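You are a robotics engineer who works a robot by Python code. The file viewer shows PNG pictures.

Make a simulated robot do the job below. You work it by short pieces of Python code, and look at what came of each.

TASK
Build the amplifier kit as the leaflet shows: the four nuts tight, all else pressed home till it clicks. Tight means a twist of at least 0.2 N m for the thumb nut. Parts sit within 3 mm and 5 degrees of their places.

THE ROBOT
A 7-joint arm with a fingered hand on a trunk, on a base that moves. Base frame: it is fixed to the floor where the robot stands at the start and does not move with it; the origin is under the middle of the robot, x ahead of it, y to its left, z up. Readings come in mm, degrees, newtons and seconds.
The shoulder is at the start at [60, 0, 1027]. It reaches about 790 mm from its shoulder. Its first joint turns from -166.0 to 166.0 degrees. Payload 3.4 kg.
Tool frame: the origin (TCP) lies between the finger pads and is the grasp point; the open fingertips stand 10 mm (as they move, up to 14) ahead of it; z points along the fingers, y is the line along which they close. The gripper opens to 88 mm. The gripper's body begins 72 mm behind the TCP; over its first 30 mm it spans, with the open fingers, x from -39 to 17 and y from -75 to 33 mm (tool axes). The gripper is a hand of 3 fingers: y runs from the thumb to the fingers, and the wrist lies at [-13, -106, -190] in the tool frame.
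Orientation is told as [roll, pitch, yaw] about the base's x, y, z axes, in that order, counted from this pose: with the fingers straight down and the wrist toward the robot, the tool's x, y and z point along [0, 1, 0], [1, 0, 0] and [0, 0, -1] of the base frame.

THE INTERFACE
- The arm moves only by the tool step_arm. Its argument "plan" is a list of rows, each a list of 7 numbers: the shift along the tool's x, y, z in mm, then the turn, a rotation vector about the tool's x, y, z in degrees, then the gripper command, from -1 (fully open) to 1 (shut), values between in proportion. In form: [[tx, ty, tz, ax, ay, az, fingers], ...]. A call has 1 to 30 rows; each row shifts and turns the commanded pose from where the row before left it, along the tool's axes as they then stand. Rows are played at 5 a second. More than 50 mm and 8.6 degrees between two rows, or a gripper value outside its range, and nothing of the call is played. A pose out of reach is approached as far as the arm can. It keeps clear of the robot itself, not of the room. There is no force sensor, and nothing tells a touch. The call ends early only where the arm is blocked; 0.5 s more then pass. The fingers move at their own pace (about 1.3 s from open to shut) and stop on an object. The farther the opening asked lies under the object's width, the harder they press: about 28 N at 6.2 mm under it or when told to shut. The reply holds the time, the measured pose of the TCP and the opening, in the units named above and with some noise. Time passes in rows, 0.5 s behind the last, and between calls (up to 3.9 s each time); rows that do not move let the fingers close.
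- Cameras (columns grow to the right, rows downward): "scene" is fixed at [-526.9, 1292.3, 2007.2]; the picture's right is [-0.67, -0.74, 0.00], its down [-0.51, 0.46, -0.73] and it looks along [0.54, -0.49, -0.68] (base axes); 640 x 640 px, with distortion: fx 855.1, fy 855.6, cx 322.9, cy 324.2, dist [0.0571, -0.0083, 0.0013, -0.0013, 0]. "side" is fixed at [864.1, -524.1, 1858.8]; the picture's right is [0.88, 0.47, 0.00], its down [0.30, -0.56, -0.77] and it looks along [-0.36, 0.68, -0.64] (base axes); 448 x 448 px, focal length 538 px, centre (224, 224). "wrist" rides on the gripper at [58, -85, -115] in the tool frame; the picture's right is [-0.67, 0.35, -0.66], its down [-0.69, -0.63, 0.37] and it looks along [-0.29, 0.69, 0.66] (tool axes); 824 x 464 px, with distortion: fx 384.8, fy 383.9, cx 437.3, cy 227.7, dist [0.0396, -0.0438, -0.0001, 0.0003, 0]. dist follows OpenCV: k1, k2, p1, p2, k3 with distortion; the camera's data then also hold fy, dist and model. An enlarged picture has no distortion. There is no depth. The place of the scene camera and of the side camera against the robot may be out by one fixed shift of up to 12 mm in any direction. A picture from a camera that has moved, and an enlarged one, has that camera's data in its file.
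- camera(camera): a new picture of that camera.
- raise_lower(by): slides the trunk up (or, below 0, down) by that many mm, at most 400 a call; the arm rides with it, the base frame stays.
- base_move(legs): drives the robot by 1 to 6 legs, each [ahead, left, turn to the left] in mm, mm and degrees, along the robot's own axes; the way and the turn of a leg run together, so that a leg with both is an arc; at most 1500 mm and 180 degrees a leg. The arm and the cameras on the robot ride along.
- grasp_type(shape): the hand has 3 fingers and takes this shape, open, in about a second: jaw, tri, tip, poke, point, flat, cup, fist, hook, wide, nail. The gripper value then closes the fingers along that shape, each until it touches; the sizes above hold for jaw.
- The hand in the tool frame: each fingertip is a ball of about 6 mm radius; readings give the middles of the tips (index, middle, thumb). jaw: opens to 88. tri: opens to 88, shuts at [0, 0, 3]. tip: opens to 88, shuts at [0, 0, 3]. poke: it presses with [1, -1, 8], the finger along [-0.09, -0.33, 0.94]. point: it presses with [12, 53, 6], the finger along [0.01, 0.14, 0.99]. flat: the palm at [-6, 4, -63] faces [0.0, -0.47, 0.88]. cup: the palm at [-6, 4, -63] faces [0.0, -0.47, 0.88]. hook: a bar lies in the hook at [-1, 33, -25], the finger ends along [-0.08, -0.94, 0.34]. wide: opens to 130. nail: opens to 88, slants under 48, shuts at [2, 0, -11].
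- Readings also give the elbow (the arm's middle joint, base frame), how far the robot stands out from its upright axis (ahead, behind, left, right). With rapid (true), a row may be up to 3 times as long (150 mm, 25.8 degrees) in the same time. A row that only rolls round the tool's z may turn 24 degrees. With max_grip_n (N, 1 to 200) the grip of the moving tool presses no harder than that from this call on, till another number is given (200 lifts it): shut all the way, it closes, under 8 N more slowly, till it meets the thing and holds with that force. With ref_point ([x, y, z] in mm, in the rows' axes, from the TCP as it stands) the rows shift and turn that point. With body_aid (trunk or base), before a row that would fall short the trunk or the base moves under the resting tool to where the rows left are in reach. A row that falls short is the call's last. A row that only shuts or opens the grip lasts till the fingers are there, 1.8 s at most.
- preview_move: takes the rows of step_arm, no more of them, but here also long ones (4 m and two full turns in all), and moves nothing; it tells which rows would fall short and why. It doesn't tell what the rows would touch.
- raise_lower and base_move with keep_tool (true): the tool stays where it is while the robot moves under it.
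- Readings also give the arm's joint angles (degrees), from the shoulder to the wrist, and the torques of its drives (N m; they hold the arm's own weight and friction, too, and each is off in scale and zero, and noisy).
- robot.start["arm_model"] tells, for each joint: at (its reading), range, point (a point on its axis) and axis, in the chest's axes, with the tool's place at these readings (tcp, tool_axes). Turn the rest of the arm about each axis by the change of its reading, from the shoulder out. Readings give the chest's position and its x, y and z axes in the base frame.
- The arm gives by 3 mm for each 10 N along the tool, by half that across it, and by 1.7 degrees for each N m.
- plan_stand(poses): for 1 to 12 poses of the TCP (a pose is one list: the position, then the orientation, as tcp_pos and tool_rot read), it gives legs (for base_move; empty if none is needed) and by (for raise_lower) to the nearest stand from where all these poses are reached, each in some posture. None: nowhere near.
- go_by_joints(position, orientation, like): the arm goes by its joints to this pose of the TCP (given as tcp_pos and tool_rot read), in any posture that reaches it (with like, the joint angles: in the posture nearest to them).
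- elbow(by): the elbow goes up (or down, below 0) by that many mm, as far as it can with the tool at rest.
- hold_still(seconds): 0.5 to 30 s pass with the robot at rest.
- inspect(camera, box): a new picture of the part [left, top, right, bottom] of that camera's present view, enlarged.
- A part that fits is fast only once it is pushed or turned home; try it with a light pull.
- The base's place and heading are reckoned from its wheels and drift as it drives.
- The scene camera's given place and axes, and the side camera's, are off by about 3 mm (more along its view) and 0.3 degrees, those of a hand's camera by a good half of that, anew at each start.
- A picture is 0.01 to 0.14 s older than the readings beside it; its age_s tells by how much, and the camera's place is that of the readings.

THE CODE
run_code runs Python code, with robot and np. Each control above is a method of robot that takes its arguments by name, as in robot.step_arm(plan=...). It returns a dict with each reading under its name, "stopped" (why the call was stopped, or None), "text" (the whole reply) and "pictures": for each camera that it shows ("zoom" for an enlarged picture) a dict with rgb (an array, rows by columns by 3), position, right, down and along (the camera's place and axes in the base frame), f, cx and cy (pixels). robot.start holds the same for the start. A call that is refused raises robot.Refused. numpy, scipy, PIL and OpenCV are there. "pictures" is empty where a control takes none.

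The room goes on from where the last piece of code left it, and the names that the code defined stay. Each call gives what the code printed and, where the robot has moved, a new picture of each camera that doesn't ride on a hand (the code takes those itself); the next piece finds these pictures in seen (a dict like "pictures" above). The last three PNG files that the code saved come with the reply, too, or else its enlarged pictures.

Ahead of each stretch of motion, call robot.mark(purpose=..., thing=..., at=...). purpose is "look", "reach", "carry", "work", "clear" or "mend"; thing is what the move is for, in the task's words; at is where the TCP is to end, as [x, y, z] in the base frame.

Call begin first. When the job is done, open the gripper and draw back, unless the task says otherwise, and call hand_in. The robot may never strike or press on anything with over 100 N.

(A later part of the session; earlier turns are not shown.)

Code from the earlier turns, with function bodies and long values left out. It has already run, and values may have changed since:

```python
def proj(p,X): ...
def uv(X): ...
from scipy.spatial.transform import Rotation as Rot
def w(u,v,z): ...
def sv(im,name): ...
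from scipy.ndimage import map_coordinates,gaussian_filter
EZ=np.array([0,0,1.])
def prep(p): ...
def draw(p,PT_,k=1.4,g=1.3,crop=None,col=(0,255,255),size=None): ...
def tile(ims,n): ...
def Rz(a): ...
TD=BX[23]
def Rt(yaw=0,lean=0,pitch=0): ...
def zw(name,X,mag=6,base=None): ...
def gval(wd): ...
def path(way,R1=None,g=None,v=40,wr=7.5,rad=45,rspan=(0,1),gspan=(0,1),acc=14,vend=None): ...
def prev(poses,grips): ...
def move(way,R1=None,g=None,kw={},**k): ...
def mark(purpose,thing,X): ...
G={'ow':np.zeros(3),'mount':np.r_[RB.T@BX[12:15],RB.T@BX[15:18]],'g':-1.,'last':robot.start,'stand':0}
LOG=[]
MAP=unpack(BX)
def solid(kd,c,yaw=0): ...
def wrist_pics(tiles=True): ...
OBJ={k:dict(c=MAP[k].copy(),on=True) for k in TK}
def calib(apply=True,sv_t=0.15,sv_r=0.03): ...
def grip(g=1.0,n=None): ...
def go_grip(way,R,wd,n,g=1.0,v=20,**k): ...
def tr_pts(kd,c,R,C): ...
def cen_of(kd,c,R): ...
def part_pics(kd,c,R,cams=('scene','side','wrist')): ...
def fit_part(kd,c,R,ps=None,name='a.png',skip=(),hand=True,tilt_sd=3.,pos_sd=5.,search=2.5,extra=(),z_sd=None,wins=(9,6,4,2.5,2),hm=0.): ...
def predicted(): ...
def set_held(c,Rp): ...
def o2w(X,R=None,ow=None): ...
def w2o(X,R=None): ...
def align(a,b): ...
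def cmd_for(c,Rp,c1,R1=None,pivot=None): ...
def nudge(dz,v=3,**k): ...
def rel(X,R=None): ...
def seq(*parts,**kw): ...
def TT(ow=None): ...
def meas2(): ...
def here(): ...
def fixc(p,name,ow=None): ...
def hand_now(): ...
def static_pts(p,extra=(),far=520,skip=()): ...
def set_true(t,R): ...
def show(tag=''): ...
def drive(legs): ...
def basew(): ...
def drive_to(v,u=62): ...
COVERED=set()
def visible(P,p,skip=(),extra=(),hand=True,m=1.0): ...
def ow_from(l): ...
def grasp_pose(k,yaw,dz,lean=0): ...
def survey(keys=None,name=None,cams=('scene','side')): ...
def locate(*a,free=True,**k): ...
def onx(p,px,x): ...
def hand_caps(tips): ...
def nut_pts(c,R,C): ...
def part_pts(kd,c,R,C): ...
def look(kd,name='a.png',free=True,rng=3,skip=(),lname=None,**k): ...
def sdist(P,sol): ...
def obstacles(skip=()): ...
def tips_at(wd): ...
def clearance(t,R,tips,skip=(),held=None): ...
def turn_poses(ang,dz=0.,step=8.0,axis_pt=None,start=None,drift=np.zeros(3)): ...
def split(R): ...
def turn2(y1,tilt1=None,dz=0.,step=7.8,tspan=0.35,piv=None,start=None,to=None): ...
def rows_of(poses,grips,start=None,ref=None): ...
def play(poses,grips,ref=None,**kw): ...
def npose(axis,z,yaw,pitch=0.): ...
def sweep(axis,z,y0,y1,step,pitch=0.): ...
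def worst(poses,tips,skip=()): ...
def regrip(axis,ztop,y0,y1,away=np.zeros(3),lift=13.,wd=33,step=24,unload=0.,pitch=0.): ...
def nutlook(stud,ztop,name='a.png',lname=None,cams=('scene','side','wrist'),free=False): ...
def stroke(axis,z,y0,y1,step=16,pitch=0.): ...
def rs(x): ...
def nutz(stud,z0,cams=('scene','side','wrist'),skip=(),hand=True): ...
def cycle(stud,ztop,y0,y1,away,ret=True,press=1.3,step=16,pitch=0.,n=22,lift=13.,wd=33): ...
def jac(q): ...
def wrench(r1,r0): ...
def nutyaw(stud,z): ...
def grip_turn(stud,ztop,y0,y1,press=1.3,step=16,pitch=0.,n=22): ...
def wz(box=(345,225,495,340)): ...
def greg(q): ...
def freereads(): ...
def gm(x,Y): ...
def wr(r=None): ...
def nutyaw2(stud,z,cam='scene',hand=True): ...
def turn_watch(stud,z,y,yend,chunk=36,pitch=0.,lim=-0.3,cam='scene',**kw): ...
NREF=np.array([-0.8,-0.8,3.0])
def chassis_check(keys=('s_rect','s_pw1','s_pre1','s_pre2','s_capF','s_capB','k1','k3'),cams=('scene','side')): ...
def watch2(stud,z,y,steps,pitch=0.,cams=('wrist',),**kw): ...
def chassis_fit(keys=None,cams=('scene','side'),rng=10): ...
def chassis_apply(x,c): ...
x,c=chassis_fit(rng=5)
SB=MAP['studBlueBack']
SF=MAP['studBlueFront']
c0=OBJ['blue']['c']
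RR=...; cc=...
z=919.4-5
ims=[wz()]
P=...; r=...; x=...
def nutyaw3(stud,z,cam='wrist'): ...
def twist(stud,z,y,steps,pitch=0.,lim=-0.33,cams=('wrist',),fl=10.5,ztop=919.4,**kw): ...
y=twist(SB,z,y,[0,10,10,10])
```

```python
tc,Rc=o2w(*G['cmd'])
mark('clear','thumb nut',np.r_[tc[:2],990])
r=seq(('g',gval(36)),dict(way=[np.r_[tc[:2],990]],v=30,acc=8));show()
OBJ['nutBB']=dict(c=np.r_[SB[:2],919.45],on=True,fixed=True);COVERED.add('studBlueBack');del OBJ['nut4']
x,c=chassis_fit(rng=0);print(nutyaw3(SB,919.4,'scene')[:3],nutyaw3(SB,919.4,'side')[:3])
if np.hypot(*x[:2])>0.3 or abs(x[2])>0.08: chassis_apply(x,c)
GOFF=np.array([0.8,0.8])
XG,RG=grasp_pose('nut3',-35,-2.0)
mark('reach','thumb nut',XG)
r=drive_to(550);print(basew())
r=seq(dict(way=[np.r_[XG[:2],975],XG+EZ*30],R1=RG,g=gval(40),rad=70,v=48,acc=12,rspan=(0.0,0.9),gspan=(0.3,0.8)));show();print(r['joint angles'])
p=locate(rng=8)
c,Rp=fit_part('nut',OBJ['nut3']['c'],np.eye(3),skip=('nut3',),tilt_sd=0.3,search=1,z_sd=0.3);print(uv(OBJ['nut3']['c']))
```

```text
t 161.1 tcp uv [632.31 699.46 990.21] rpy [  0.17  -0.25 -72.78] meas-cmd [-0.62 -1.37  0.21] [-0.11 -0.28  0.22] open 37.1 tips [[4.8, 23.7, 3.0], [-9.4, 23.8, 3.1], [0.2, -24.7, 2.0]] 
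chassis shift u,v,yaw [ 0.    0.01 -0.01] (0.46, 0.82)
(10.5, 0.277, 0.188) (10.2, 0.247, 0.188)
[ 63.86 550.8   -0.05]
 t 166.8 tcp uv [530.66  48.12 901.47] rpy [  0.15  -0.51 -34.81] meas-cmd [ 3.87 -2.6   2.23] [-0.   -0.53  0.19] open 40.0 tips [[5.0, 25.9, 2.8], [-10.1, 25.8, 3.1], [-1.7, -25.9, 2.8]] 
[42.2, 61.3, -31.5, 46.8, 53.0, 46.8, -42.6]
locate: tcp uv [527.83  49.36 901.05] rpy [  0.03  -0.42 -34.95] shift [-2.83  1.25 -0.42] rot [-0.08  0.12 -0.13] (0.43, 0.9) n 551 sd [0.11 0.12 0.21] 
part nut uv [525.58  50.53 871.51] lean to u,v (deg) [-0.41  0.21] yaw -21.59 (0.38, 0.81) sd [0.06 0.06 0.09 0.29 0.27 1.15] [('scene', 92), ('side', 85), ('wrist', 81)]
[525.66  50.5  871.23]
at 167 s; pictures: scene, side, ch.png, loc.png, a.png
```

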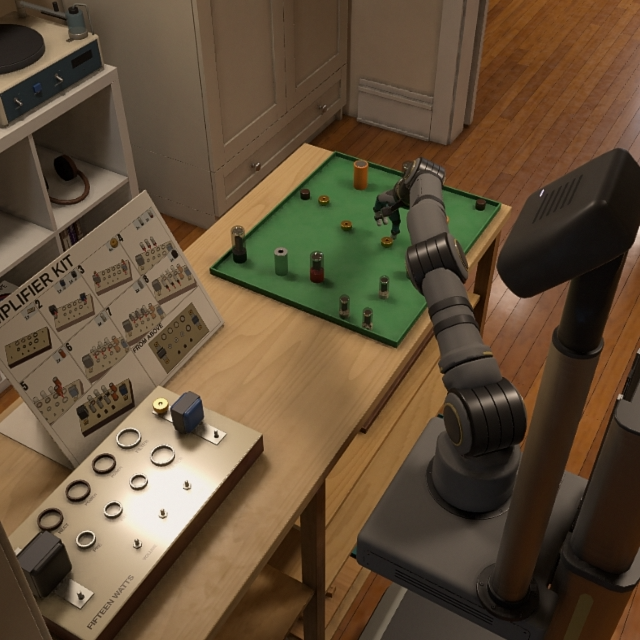

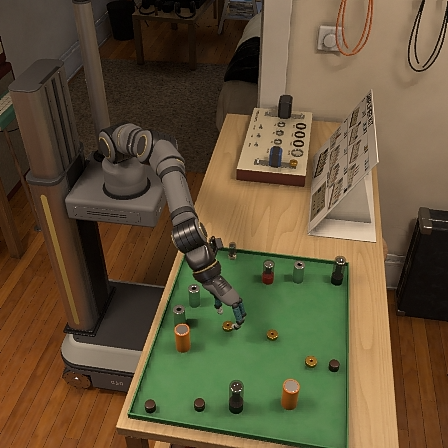

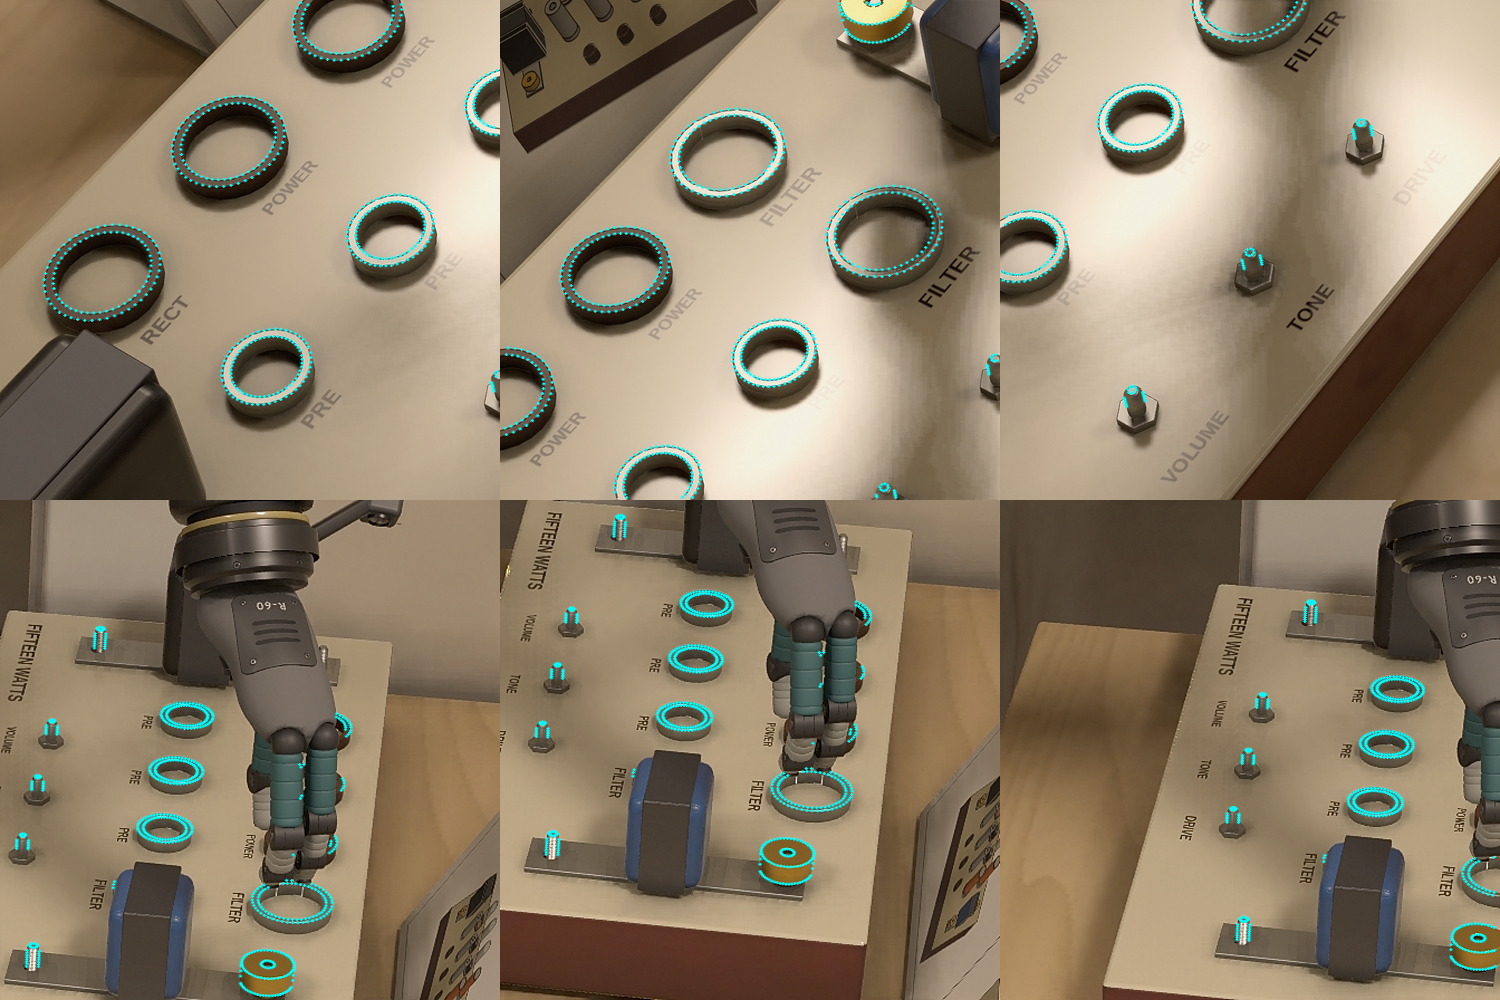

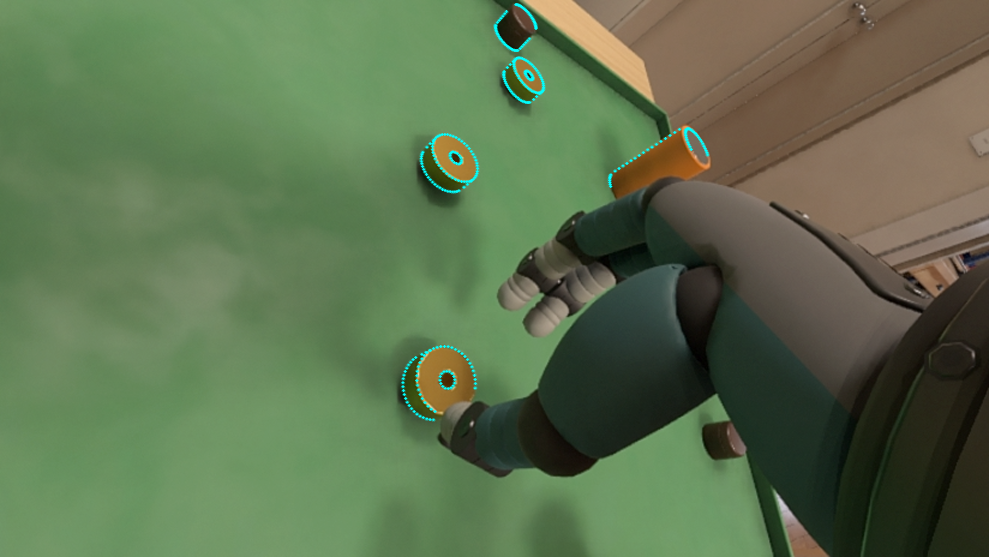

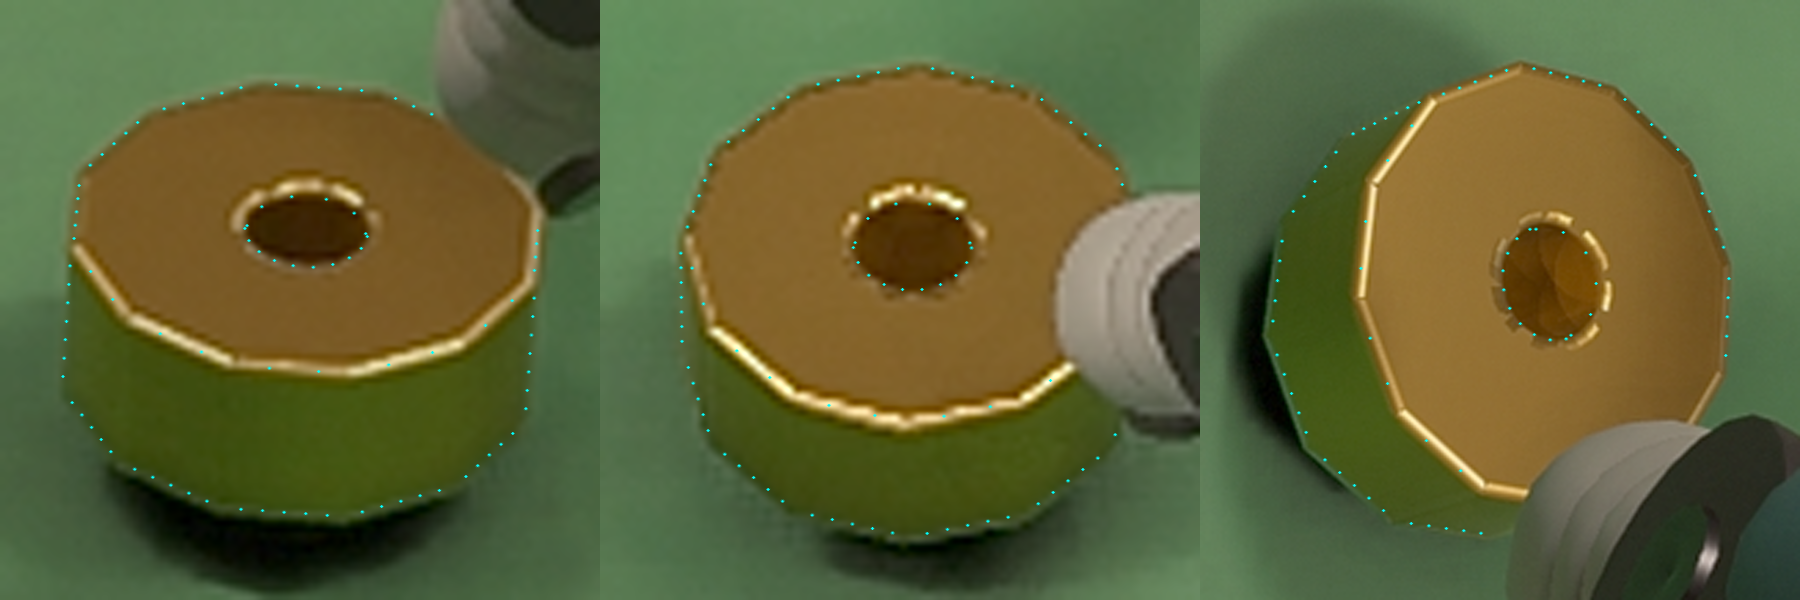

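```python
SF=MAP['studBlueFront']
print([(y,)+clearance(*o2w(*npose(SF,915,y)),tips_at(21))[:2] for y in (170,150,130,90,70,60,50,40)])
XG,RG=grasp_pose('nut3',-35,-1.7)
r=seq(dict(way=[XG+EZ*18,XG],R1=RG,g=gval(36),rad=10,v=14,acc=6),('w',1),('g',1.0),max_grip_n=12);show()
c=OBJ['nut3']['c']+EZ*0.28;OBJ['nut3']['on']=False
locate(extra=[solid('nut',c)],free=False,name=None)
c,Rp=fit_part('nut',c,Rp,search=1,tilt_sd=1,hm=-1);set_held(c,Rp);print(G['held'][0])
assert 10<r['gripper_width']<26
RP=Rt(150);XP=SF+EZ*20-RP@G['held'][0]
mark('carry','thumb nut',XP-EZ*14)
t=here()[0]
r=seq(dict(way=[np.r_[t[:2],975],w(490,400,1010),np.r_[XP[:2],990],XP],R1=RP,rad=60,v=42,acc=8,rspan=(0.08,0.92))) if False else None
# the turn must go by way of yaw 60, not the short way round
P1,G1=path([np.r_[t[:2],975],w(490,400,1005),np.r_[XP[:2],990],XP],None,rad=60,v=36,acc=8)
n=len(P1);f=np.clip((np.arange(1,n+1)-2)/(n-5),0,1);print(n,185/(n-5))
P1=[(p_,w2o(p_,Rt(-35+185*q))[1]) for (p_,_),q in zip(P1,f)];print(prev(P1,G1)[:200])
```

```text
[(170, 0.8, 'blue'), (150, 5.2, 'blue'), (130, 13.4, 'blue'), (90, 21.8, 'blue'), (70, 9.4, 'blue'), (60, 3.2, 'blue'), (50, -2.3, 'blue'), (40, -5.6, 'blue')]
 t 169.5 tcp uv [525.32  51.55 870.06] rpy [  0.11  -0.49 -35.03] meas-cmd [-1.45  0.86  0.52] [-0.04 -0.5  -0.03] open 20.5 tips [[5.3, 13.7, 3.3], [-9.7, 13.4, 3.4], [-0.2, -17.3, 2.0]] 
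locate: tcp uv [527.24  50.99 869.33] rpy [  0.03  -0.5  -34.96] shift [ 1.92 -0.56 -0.73] rot [-0.08  0.02  0.07] (0.32, 0.93) n 330 sd [0.38 0.14 0.34] ('true-cmd', array([ 0.47,  0.29, -0.2 ]))
part nut uv [524.52  52.06 871.58] lean to u,v (deg) [-1.64  1.27] yaw -27.77 (0.49, 0.81) sd [0.08 0.08 0.1  0.56 0.87 1.95] [('scene', 58), ('side', 63), ('wrist', 62)]
[-0.68 -2.83 -2.28]
27 8.409090909090908
every row is in reach
fingertips at the last pose, as now bent (base frame): [[247.0, 826.0, 928.0], [251.0, 841.0, 928.0], [278.0, 825.0, 929.0]]
at 169 s; pictures: scene, side, a.png
```

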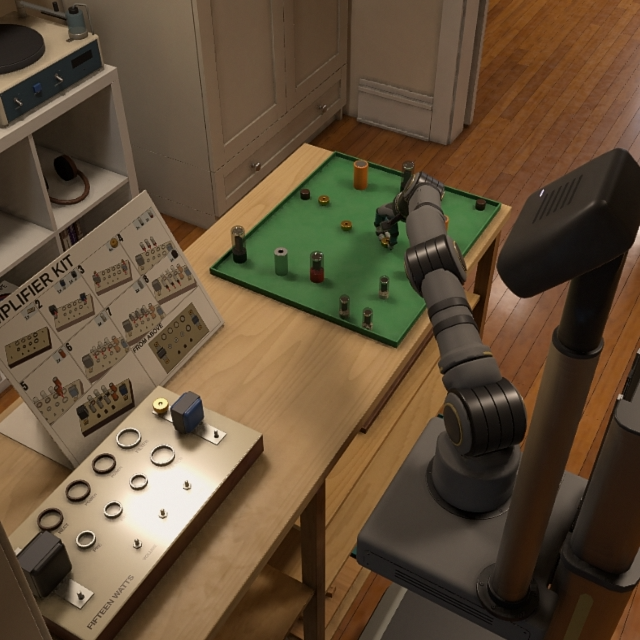

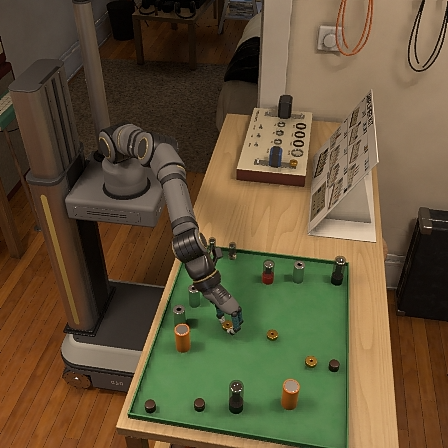

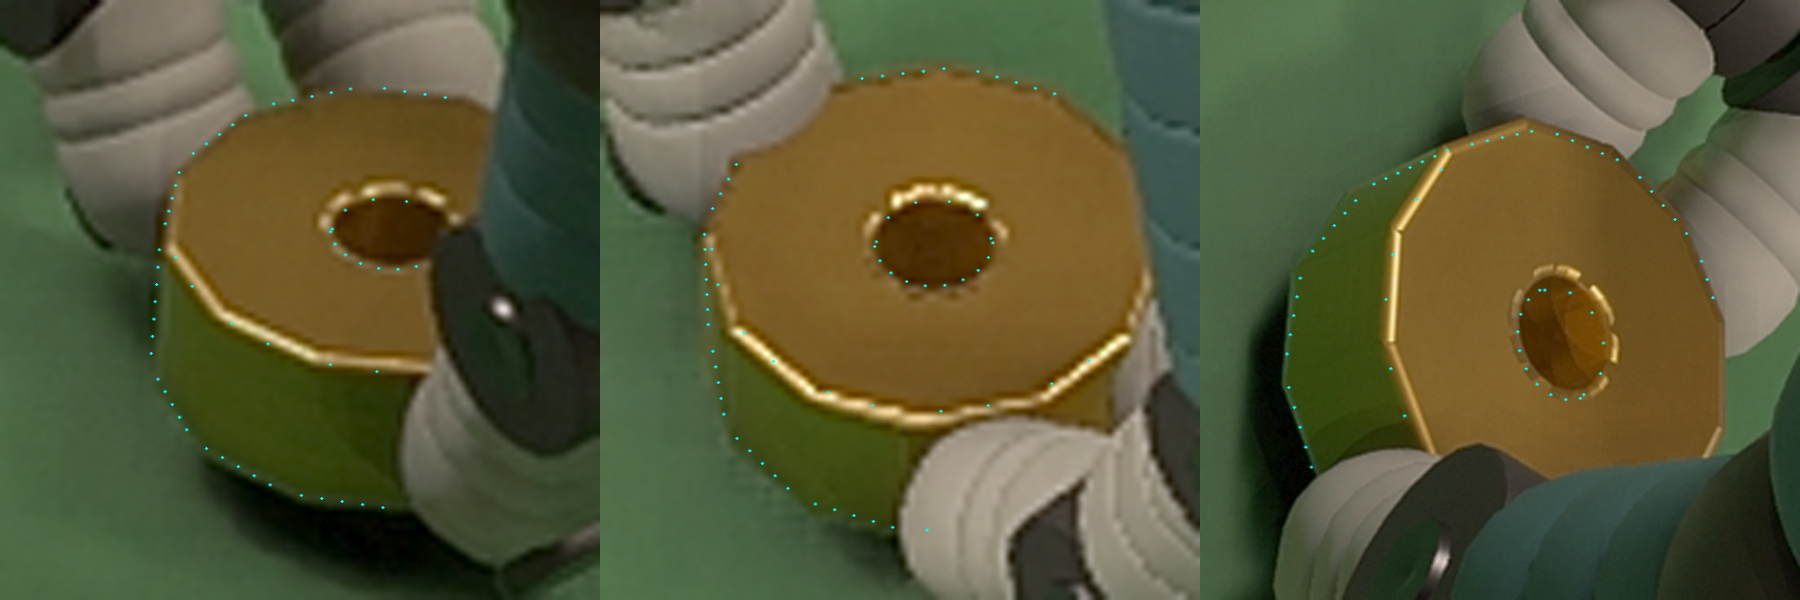

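```python
def yawpath(way,y0,y1,a=2,b=3,**k):
    v=k.pop('v',40)
    while True:
        P1,G1=path(way,None,v=v,**k);n=len(P1)
        if n>a+b and abs(y1-y0)/(n-a-b)<=8.2: break
        v*=0.93
    f=np.clip((np.arange(1,n+1)-a)/(n-a-b),0,1);R0_=G['cmd'][1];Rn=w2o(np.zeros(3),Rt(y0))[1];e=Rot.from_matrix(Rn.T@R0_).as_rotvec()
    P1=[(p_,w2o(p_,Rt(y0+(y1-y0)*q))[1]@Rot.from_rotvec(e*(1-(i+1)/n)).as_matrix()) for i,((p_,_),q) in enumerate(zip(P1,f))]
    t=prev(P1,G1)
    if not t.startswith('every row'): raise RuntimeError(t)
    return P1,G1
RP=Rt(140);XP=SF+EZ*19.5-RP@G['held'][0]
r=play(*yawpath([np.r_[t[:2],975],w(490,400,1005),np.r_[XP[:2],990],XP],-35,140,rad=60,v=40,acc=8));show();print(r['joint angles'])
c,Rp=look('nut',hm=-1,rng=6,lname='loc.png',search=1.5);print(uv(SF),uv(c-Rp[:,2]*14.5))
```

```text
t 176.0 tcp uv [511.04 704.97 931.82] rpy [  0.     0.21 140.09] meas-cmd [-4.29  0.99 -2.72] [-0.08 -0.19  0.09] open 18.0 tips [[5.3, 13.7, 3.3], [-10.5, 12.6, 3.8], [-0.2, -17.3, 2.0]] 
[-4.4, 39.0, 10.4, 74.2, 22.4, 90.6, -130.9]
locate: tcp uv [512.59 706.16 930.68] rpy [ -0.     0.2  140.28] shift [ 1.55  1.19 -1.13] rot [0.   0.   0.19] (0.4, 0.78) n 181 sd [0.03 0.14 0.21] 
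part nut uv [514.17 705.47 932.96] lean to u,v (deg) [-0.77  2.23] yaw 153.84 (0.39, 0.84) sd [0.1  0.12 0.15 0.61 0.64 1.49] [('scene', 11), ('side', 72), ('wrist', 63)]
in hand [-0.48 -1.66 -2.27] tilt [-1.22  1.82]
[517.94 702.7  917.32] [514.37 704.91 918.47]
at 176 s; pictures: scene, side, loc.png, a.png
```

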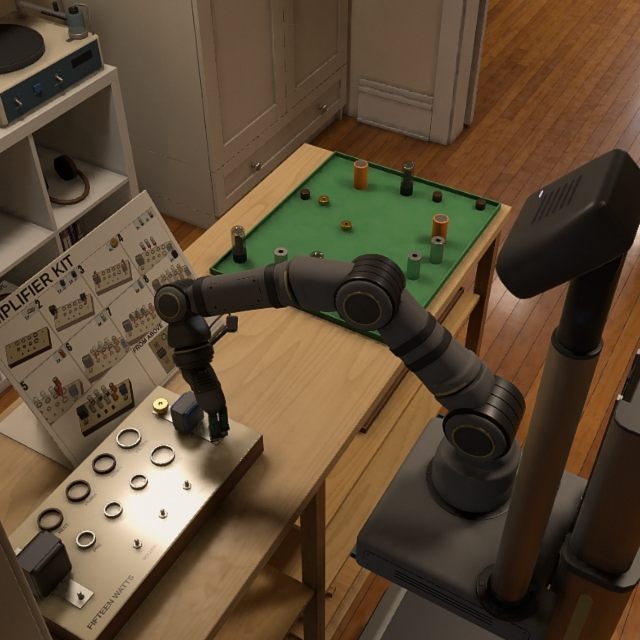

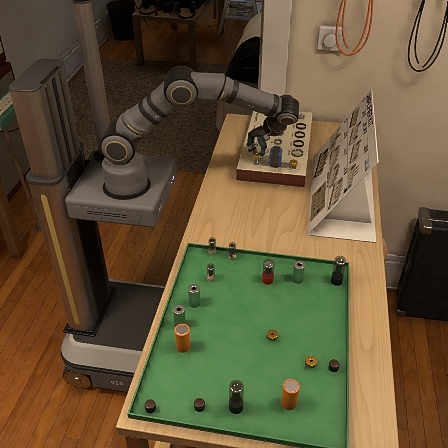

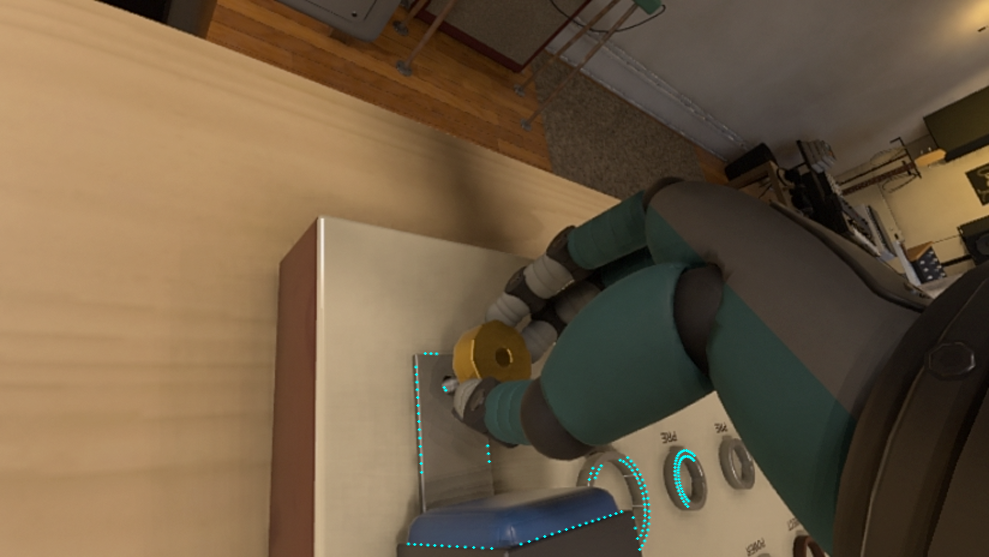

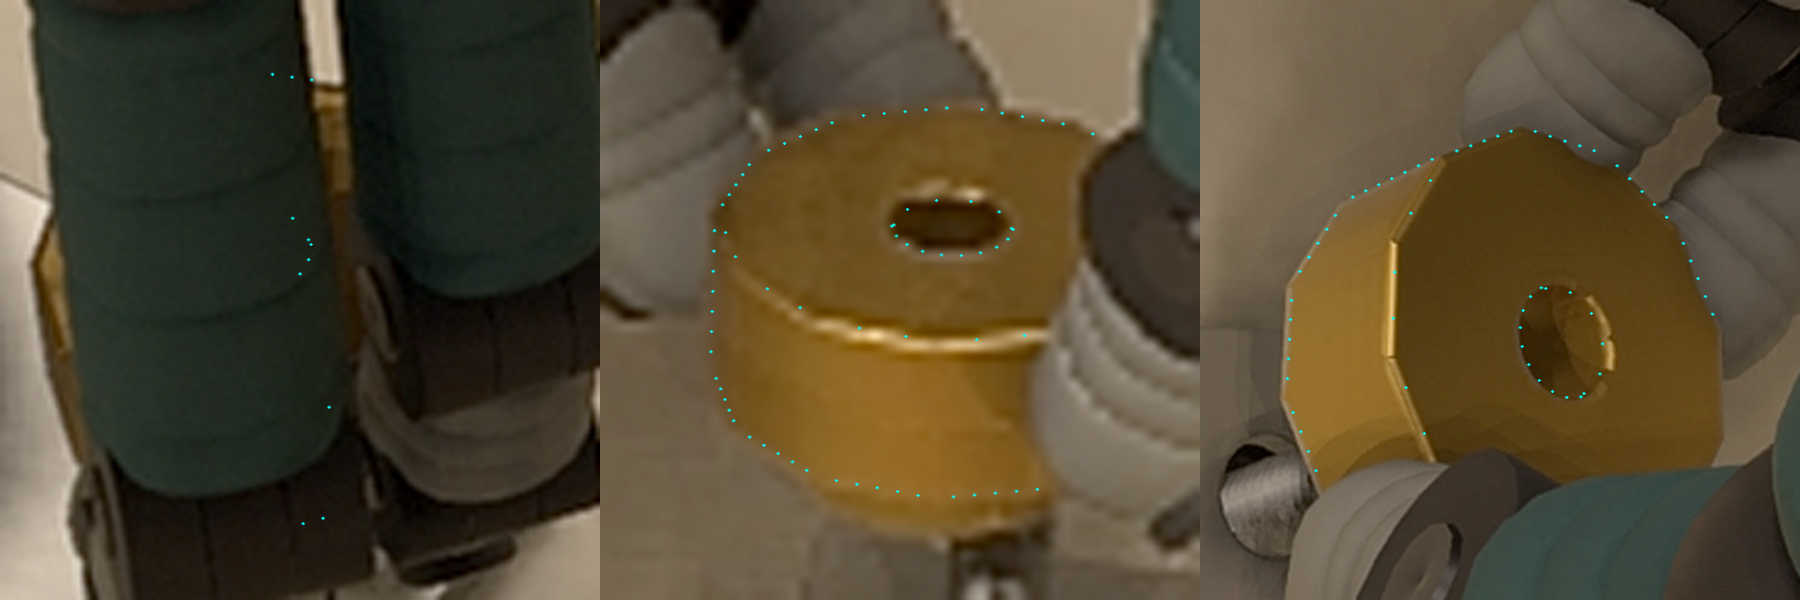

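```python
import inspect as _i
import types
fs=[k for k,v in globals().items() if isinstance(v,types.FunctionType)]
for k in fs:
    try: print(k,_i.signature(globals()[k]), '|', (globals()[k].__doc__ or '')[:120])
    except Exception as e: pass
print(G.keys())
print({k:(v if k not in ('last',) else None) for k,v in G.items()})
print(cmd_for(c,Rp,np.r_[w(*SF)[:2] if False else SF[:2],933.3]), SF)
```

```text
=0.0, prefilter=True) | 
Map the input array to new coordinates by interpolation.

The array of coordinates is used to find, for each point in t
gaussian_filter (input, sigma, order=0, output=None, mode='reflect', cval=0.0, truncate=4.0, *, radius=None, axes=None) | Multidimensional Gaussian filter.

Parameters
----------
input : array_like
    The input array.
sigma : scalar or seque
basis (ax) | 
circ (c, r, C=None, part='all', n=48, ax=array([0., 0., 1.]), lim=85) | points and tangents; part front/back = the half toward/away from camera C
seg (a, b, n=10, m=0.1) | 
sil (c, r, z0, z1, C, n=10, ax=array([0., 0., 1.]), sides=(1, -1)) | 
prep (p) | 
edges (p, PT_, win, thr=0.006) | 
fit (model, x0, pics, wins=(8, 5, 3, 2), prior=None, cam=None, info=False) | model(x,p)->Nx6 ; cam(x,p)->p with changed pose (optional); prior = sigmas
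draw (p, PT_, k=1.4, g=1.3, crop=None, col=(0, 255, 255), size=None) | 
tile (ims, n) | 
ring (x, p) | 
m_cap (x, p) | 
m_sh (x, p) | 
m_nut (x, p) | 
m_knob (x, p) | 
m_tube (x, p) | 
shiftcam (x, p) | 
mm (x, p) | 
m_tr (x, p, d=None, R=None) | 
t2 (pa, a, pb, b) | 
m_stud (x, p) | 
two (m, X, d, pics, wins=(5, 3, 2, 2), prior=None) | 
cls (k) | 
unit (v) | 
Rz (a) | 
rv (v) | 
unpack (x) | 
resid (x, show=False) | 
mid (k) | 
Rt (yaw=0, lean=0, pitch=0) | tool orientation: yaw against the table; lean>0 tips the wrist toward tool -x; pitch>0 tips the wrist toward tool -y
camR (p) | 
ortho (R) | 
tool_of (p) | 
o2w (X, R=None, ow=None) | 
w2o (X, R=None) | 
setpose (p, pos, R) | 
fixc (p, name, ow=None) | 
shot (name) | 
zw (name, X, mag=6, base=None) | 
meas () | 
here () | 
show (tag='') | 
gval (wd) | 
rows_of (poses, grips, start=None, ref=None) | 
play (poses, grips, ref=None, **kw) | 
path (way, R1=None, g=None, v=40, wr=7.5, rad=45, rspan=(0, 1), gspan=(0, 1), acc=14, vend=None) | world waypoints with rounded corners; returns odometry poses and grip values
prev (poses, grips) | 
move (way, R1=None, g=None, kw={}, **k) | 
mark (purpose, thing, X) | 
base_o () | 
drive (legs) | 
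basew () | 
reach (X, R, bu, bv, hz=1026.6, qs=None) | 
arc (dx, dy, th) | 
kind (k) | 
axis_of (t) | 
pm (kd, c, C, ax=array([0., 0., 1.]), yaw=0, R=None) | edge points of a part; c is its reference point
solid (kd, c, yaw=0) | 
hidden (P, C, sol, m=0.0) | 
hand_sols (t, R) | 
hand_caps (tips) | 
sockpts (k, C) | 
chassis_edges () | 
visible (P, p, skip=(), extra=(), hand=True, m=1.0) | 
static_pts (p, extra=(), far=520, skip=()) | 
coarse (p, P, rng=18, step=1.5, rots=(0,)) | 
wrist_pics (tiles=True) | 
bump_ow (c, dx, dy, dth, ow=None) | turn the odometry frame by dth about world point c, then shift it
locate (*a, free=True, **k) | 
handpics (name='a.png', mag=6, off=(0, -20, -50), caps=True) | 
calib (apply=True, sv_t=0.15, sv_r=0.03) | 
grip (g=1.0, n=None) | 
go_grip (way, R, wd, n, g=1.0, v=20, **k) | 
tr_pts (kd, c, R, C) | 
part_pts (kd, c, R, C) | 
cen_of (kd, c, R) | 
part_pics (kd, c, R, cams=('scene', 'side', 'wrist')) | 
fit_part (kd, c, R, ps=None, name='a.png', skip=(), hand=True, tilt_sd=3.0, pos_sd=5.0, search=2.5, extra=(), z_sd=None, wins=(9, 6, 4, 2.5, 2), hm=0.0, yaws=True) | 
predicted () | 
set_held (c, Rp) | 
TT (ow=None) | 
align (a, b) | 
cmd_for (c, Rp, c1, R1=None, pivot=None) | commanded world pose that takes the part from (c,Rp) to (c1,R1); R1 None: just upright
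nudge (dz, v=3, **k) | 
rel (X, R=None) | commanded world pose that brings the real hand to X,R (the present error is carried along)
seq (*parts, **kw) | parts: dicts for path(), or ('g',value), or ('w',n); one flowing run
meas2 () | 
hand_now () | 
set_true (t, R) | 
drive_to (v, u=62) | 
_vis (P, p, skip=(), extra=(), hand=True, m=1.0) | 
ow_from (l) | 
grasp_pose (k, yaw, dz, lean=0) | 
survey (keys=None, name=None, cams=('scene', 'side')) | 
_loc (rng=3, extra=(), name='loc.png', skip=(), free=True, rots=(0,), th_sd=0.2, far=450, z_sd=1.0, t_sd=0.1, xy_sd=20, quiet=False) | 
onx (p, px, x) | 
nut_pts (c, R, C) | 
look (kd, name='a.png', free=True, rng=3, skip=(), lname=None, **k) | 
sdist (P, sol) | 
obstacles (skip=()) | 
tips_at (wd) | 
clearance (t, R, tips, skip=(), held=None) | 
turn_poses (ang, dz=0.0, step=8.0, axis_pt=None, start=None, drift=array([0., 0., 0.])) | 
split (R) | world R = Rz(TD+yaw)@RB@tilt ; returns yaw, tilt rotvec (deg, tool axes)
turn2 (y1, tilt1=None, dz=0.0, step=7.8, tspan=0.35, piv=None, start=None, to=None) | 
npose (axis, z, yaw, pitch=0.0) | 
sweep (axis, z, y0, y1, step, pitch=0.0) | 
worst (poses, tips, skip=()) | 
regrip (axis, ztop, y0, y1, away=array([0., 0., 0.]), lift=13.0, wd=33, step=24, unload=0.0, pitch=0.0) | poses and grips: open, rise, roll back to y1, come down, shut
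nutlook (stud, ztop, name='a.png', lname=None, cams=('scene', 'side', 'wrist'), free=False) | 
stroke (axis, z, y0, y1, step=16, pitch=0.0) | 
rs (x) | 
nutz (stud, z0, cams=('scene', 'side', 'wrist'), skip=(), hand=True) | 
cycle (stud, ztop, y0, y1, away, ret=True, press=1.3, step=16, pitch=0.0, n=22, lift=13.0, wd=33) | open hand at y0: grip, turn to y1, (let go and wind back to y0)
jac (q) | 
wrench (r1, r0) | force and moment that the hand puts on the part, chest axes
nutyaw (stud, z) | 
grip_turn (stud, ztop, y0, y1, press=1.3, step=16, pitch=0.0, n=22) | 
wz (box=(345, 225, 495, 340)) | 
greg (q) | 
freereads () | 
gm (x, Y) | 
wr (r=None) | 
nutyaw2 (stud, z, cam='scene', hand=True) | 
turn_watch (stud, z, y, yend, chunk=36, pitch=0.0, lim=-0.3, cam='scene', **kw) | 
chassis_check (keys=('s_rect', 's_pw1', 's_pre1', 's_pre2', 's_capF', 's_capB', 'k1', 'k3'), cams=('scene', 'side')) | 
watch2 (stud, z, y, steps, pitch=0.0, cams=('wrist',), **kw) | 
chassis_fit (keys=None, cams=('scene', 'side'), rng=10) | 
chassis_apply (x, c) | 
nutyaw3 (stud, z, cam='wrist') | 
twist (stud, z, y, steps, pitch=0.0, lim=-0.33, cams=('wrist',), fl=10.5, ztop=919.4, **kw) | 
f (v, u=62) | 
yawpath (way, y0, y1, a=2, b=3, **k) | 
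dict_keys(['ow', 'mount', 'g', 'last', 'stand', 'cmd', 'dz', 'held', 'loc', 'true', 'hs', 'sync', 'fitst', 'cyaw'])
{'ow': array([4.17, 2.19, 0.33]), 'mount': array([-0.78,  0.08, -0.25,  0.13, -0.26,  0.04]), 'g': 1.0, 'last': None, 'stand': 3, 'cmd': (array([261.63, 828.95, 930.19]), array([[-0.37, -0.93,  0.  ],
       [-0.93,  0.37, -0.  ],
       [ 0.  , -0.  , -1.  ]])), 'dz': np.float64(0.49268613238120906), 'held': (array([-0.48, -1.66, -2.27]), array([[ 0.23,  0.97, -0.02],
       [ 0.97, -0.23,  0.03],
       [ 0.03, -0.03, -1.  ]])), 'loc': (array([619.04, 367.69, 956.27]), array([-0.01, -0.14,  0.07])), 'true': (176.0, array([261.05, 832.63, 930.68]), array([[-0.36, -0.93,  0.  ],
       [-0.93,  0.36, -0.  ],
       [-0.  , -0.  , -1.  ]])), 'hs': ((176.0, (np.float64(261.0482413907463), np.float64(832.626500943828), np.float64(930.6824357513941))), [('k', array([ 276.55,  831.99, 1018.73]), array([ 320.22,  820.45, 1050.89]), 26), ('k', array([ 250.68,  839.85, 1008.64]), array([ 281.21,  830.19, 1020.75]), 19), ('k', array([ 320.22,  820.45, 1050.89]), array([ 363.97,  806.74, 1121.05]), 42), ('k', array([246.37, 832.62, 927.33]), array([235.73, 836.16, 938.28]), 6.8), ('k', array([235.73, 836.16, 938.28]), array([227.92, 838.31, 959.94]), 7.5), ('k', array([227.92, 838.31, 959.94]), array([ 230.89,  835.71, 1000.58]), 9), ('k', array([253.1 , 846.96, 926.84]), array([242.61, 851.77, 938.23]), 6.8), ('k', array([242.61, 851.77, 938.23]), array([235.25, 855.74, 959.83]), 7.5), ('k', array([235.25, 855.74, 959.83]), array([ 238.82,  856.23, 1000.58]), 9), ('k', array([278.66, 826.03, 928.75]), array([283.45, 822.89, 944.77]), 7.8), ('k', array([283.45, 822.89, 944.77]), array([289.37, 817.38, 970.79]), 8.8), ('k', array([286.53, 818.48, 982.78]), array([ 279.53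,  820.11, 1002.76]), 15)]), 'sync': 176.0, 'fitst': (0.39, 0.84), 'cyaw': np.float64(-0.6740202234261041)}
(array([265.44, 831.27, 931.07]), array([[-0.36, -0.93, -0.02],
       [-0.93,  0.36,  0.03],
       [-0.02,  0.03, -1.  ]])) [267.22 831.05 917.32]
at 176 s; pictures: none, as the robot has not moved
```

```python
mark('carry','thumb nut',np.r_[SF[:2],921.0])
X,R=cmd_for(c,Rp,np.r_[SF[:2],933.4])
move([X],R,v=5)
res=look('nut',hm=-1,free=True)
print(res)
```

```text
locate: tcp uv [516.68 702.07 931.32] rpy [ -1.35  -1.88 140.24] shift [-0.55 -0.32 -0.26] rot [ 0.15 -0.    0.03] (0.36, 0.75) n 175 sd [0.04 0.16 0.22] 
part nut uv [518.58 700.51 934.3 ] lean to u,v (deg) [0.41 0.76] yaw 154.39 (0.45, 0.76) sd [0.11 0.11 0.14 0.63 0.69 1.47] [('scene', 12), ('side', 73), ('wrist', 64)]
in hand [-0.09 -2.36 -3.07] tilt [-2.19  2.06]
(array([268.52, 829.18, 934.3 ]), array([[-0.99, -0.12,  0.  ],
       [ 0.12, -0.99,  0.01],
       [ 0.  ,  0.02,  1.  ]]))
at 177 s; pictures: scene, side, a.png
```

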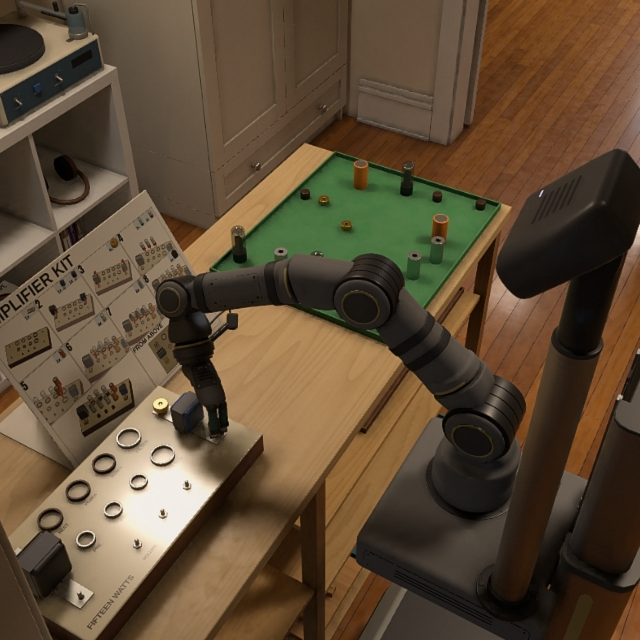

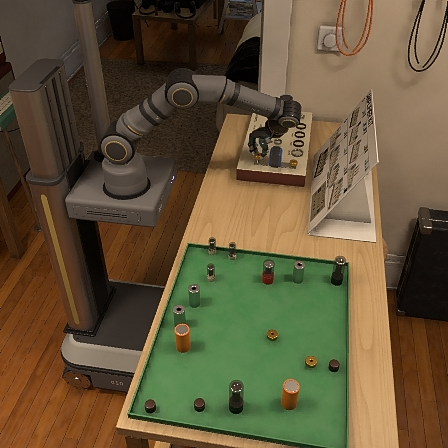

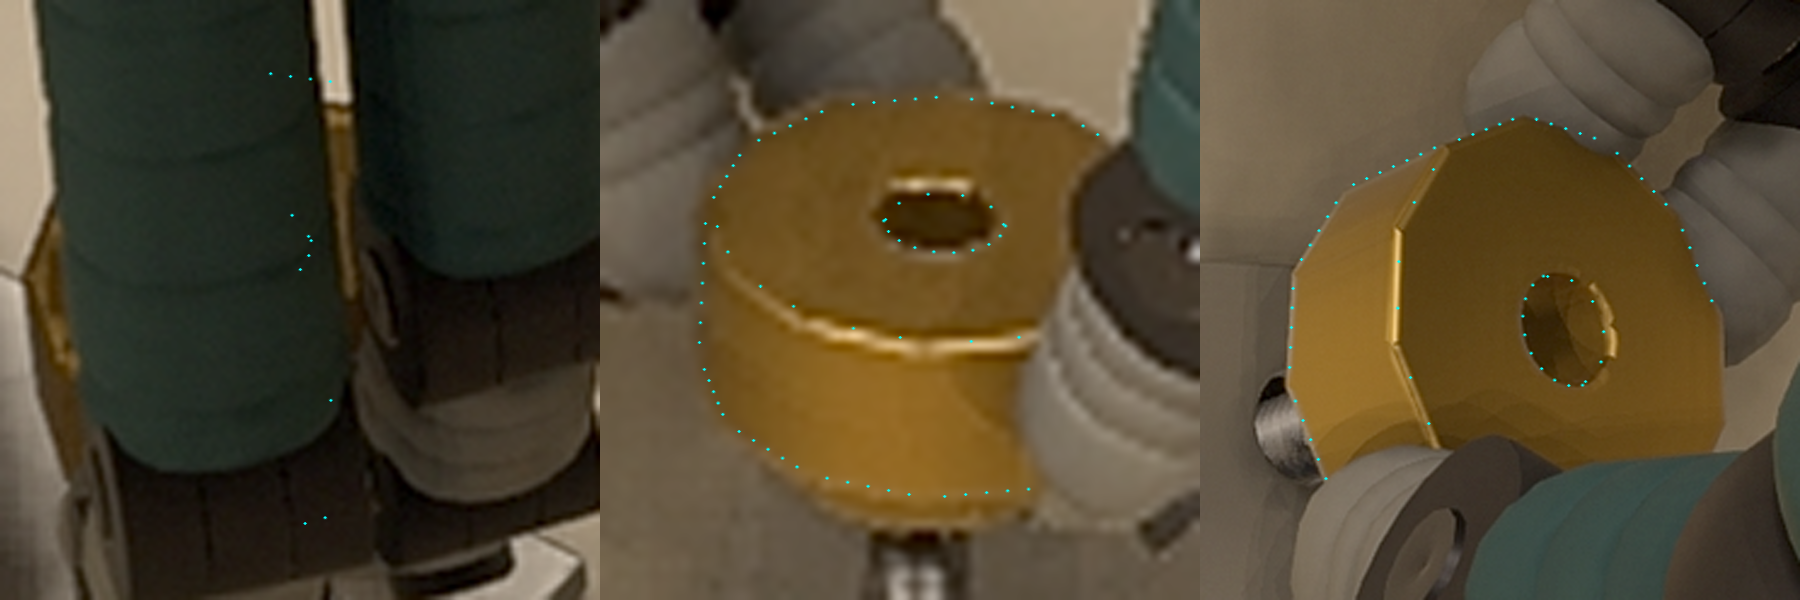

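```python
for i in range(3):
    c,Rp=look('nut',hm=-1,free=True,lname='loc.png' if i==2 else None)
print(uv(SF))
```

```text
locate: tcp uv [516.71 702.25 931.16] rpy [ -1.23  -1.74 140.25] shift [ 0.03  0.18 -0.16] rot [-0.02 -0.1   0.04] (0.31, 0.78) n 166 sd [0.04 0.16 0.22] 
part nut uv [518.66 700.47 934.38] lean to u,v (deg) [0.17 0.76] yaw 155.2 (0.47, 0.72) sd [0.16 0.18 0.23 0.62 0.67 1.76] [('scene', 12), ('side', 73), ('wrist', 64)]
in hand [ 0.04 -2.54 -3.31] tilt [-1.92  2.09]
locate: tcp uv [516.71 702.23 931.19] rpy [ -1.22  -1.75 140.23] shift [-0.   -0.02  0.03] rot [-0.02 -0.08  0.  ] (0.35, 0.78) n 172 sd [0.04 0.15 0.21] 
part nut uv [518.62 700.57 934.27] lean to u,v (deg) [0.31 0.69] yaw 155.04 (0.48, 0.72) sd [0.11 0.12 0.16 0.62 0.63 1.74] [('scene', 12), ('side', 72), ('wrist', 64)]
in hand [-0.02 -2.43 -3.16] tilt [-1.95  1.96]
locate: tcp uv [516.72 702.25 931.15] rpy [ -1.24  -1.73 140.23] shift [ 0.01  0.01 -0.04] rot [-0.01 -0.1   0.01] (0.32, 0.78) n 172 sd [0.04 0.14 0.19] 
part nut uv [518.67 700.45 934.4 ] lean to u,v (deg) [0.18 0.76] yaw 155.4 (0.48, 0.72) sd [0.2  0.23 0.3  0.64 0.67 1.7 ] [('scene', 11), ('side', 73), ('wrist', 63)]
in hand [ 0.06 -2.56 -3.33] tilt [-1.93  2.08]
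[517.94 702.7  917.32]
at 177 s; pictures: loc.png, a.png
```

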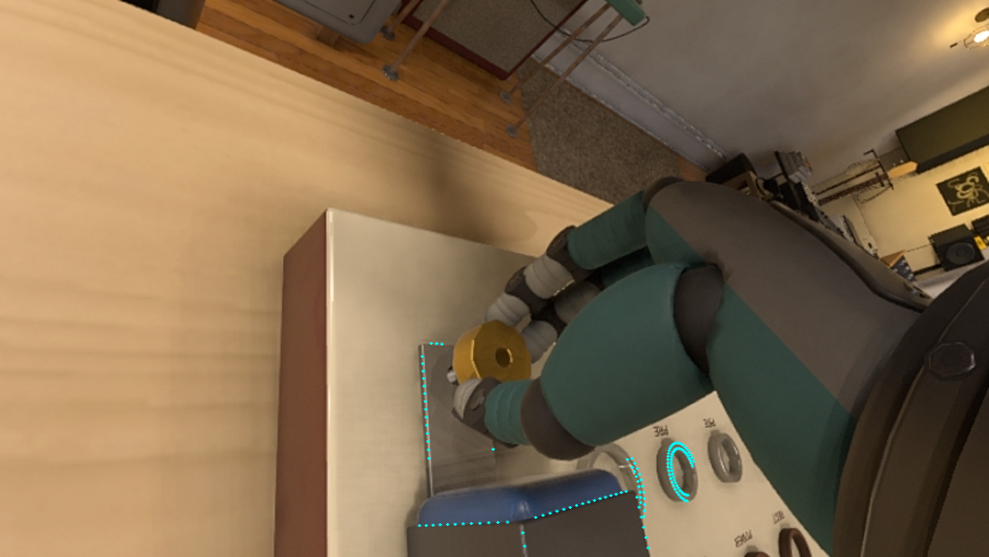

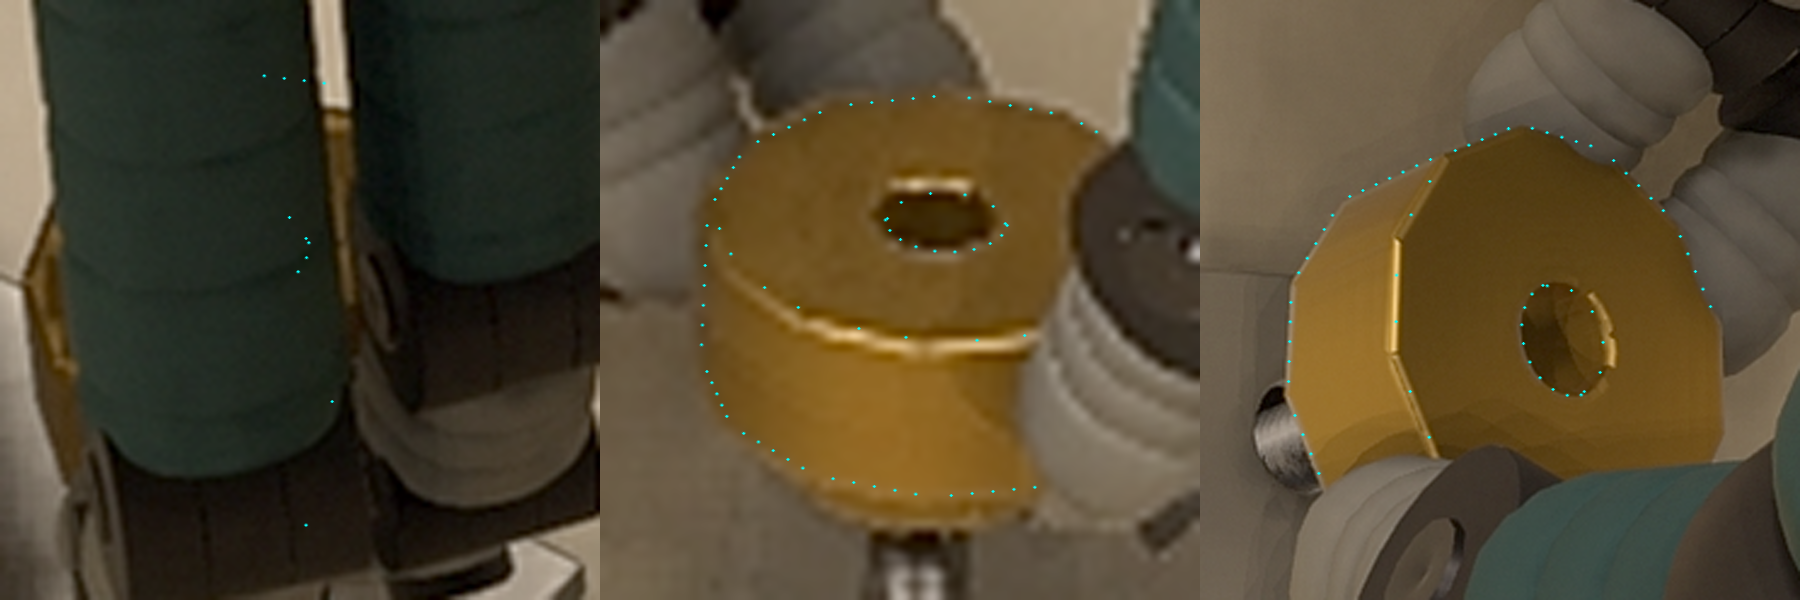

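```python
r=G['last']
print(r['text'][:1500])
t,Rh=hand_now()[:2] if isinstance(hand_now(),tuple) else (None,None)
print(t,Rh)
p=zw('scene',c-[0,0,5],mag=12)
ims=[]
for h in [np.array([-0.48,-1.66,-2.27]),np.array([0,-2.5,-3.2])]:
    cc=t+Rh@h
    print(uv(cc))
    P=nut_pts(cc,Rp,np.array(p['position']))
    ims.append(draw(p,P,k=1.4))
sv(tile(ims,2),'a.png')
```

```text
time: 176.7
tcp_pos: [267.2, 826.7, 930.5]
tool_rot: [-1.2, -1.9, 158.4]
gripper_width: 18.1
shape: jaw
fingertips: [[5.3, 13.7, 3.3], [-10.5, 12.6, 3.8], [-0.2, -17.3, 2.0]]
joint angles: [-2.9, 40.4, 10.8, 72.5, 23.6, 92.1, -132.3]
joint torques: [-0.56, -11.96, 0.16, -3.67, 0.23, 0.53, 0.08]
elbow: [115.1, 636.4, 1201.8]
joints allow a turn about the tool's z of: [110.0, -70.0]
trunk travel left (down, up): [-501.0, 89.0]
robot x, y, heading: [-115.7, 544.4, 18.0]
stands out: [595.0, 279.0, 278.0, 278.0]
chest position: [-117.6, 543.3, 1027.5]
chest axes: [[0.9503, 0.3113, 0.0], [-0.3113, 0.9503, -0.0007], [-0.0002, 0.0007, 1.0]]
None None
Traceback (most recent call last):
  File "code86", line 8, in <module>
    cc=t+Rh@h
         ~~^~
ValueError: matmul: Input operand 0 does not have enough dimensions (has 0, gufunc core with signature (n?,k),(k,m?)->(n?,m?) requires 1)
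at 177 s; pictures: 2256_zoom.png
```

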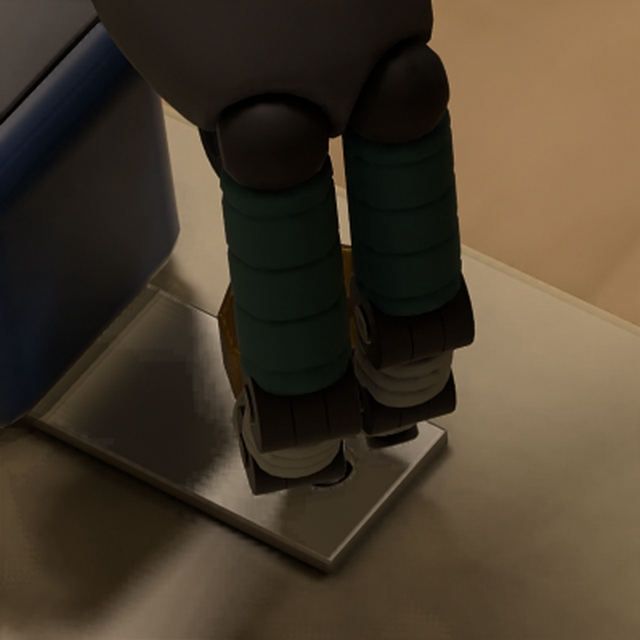

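```python
t,Rh=G['true'][1],G['true'][2]
p=zw('scene',c-[0,0,5],mag=20)
ims=[]
for h in [np.array([-0.48,-1.66,-2.27]),np.array([0,-2.5,-3.2])]:
    cc=t+Rh@h
    print(uv(cc))
    P=nut_pts(cc,Rp,np.array(p['position']))
    ims.append(draw(p,P,k=1.4,g=2.0))
sv(tile(ims,2),'a.png')
```

```text
[518.32 701.47 933.38]
[518.67 700.53 934.28]
at 177 s; pictures: a.png
```

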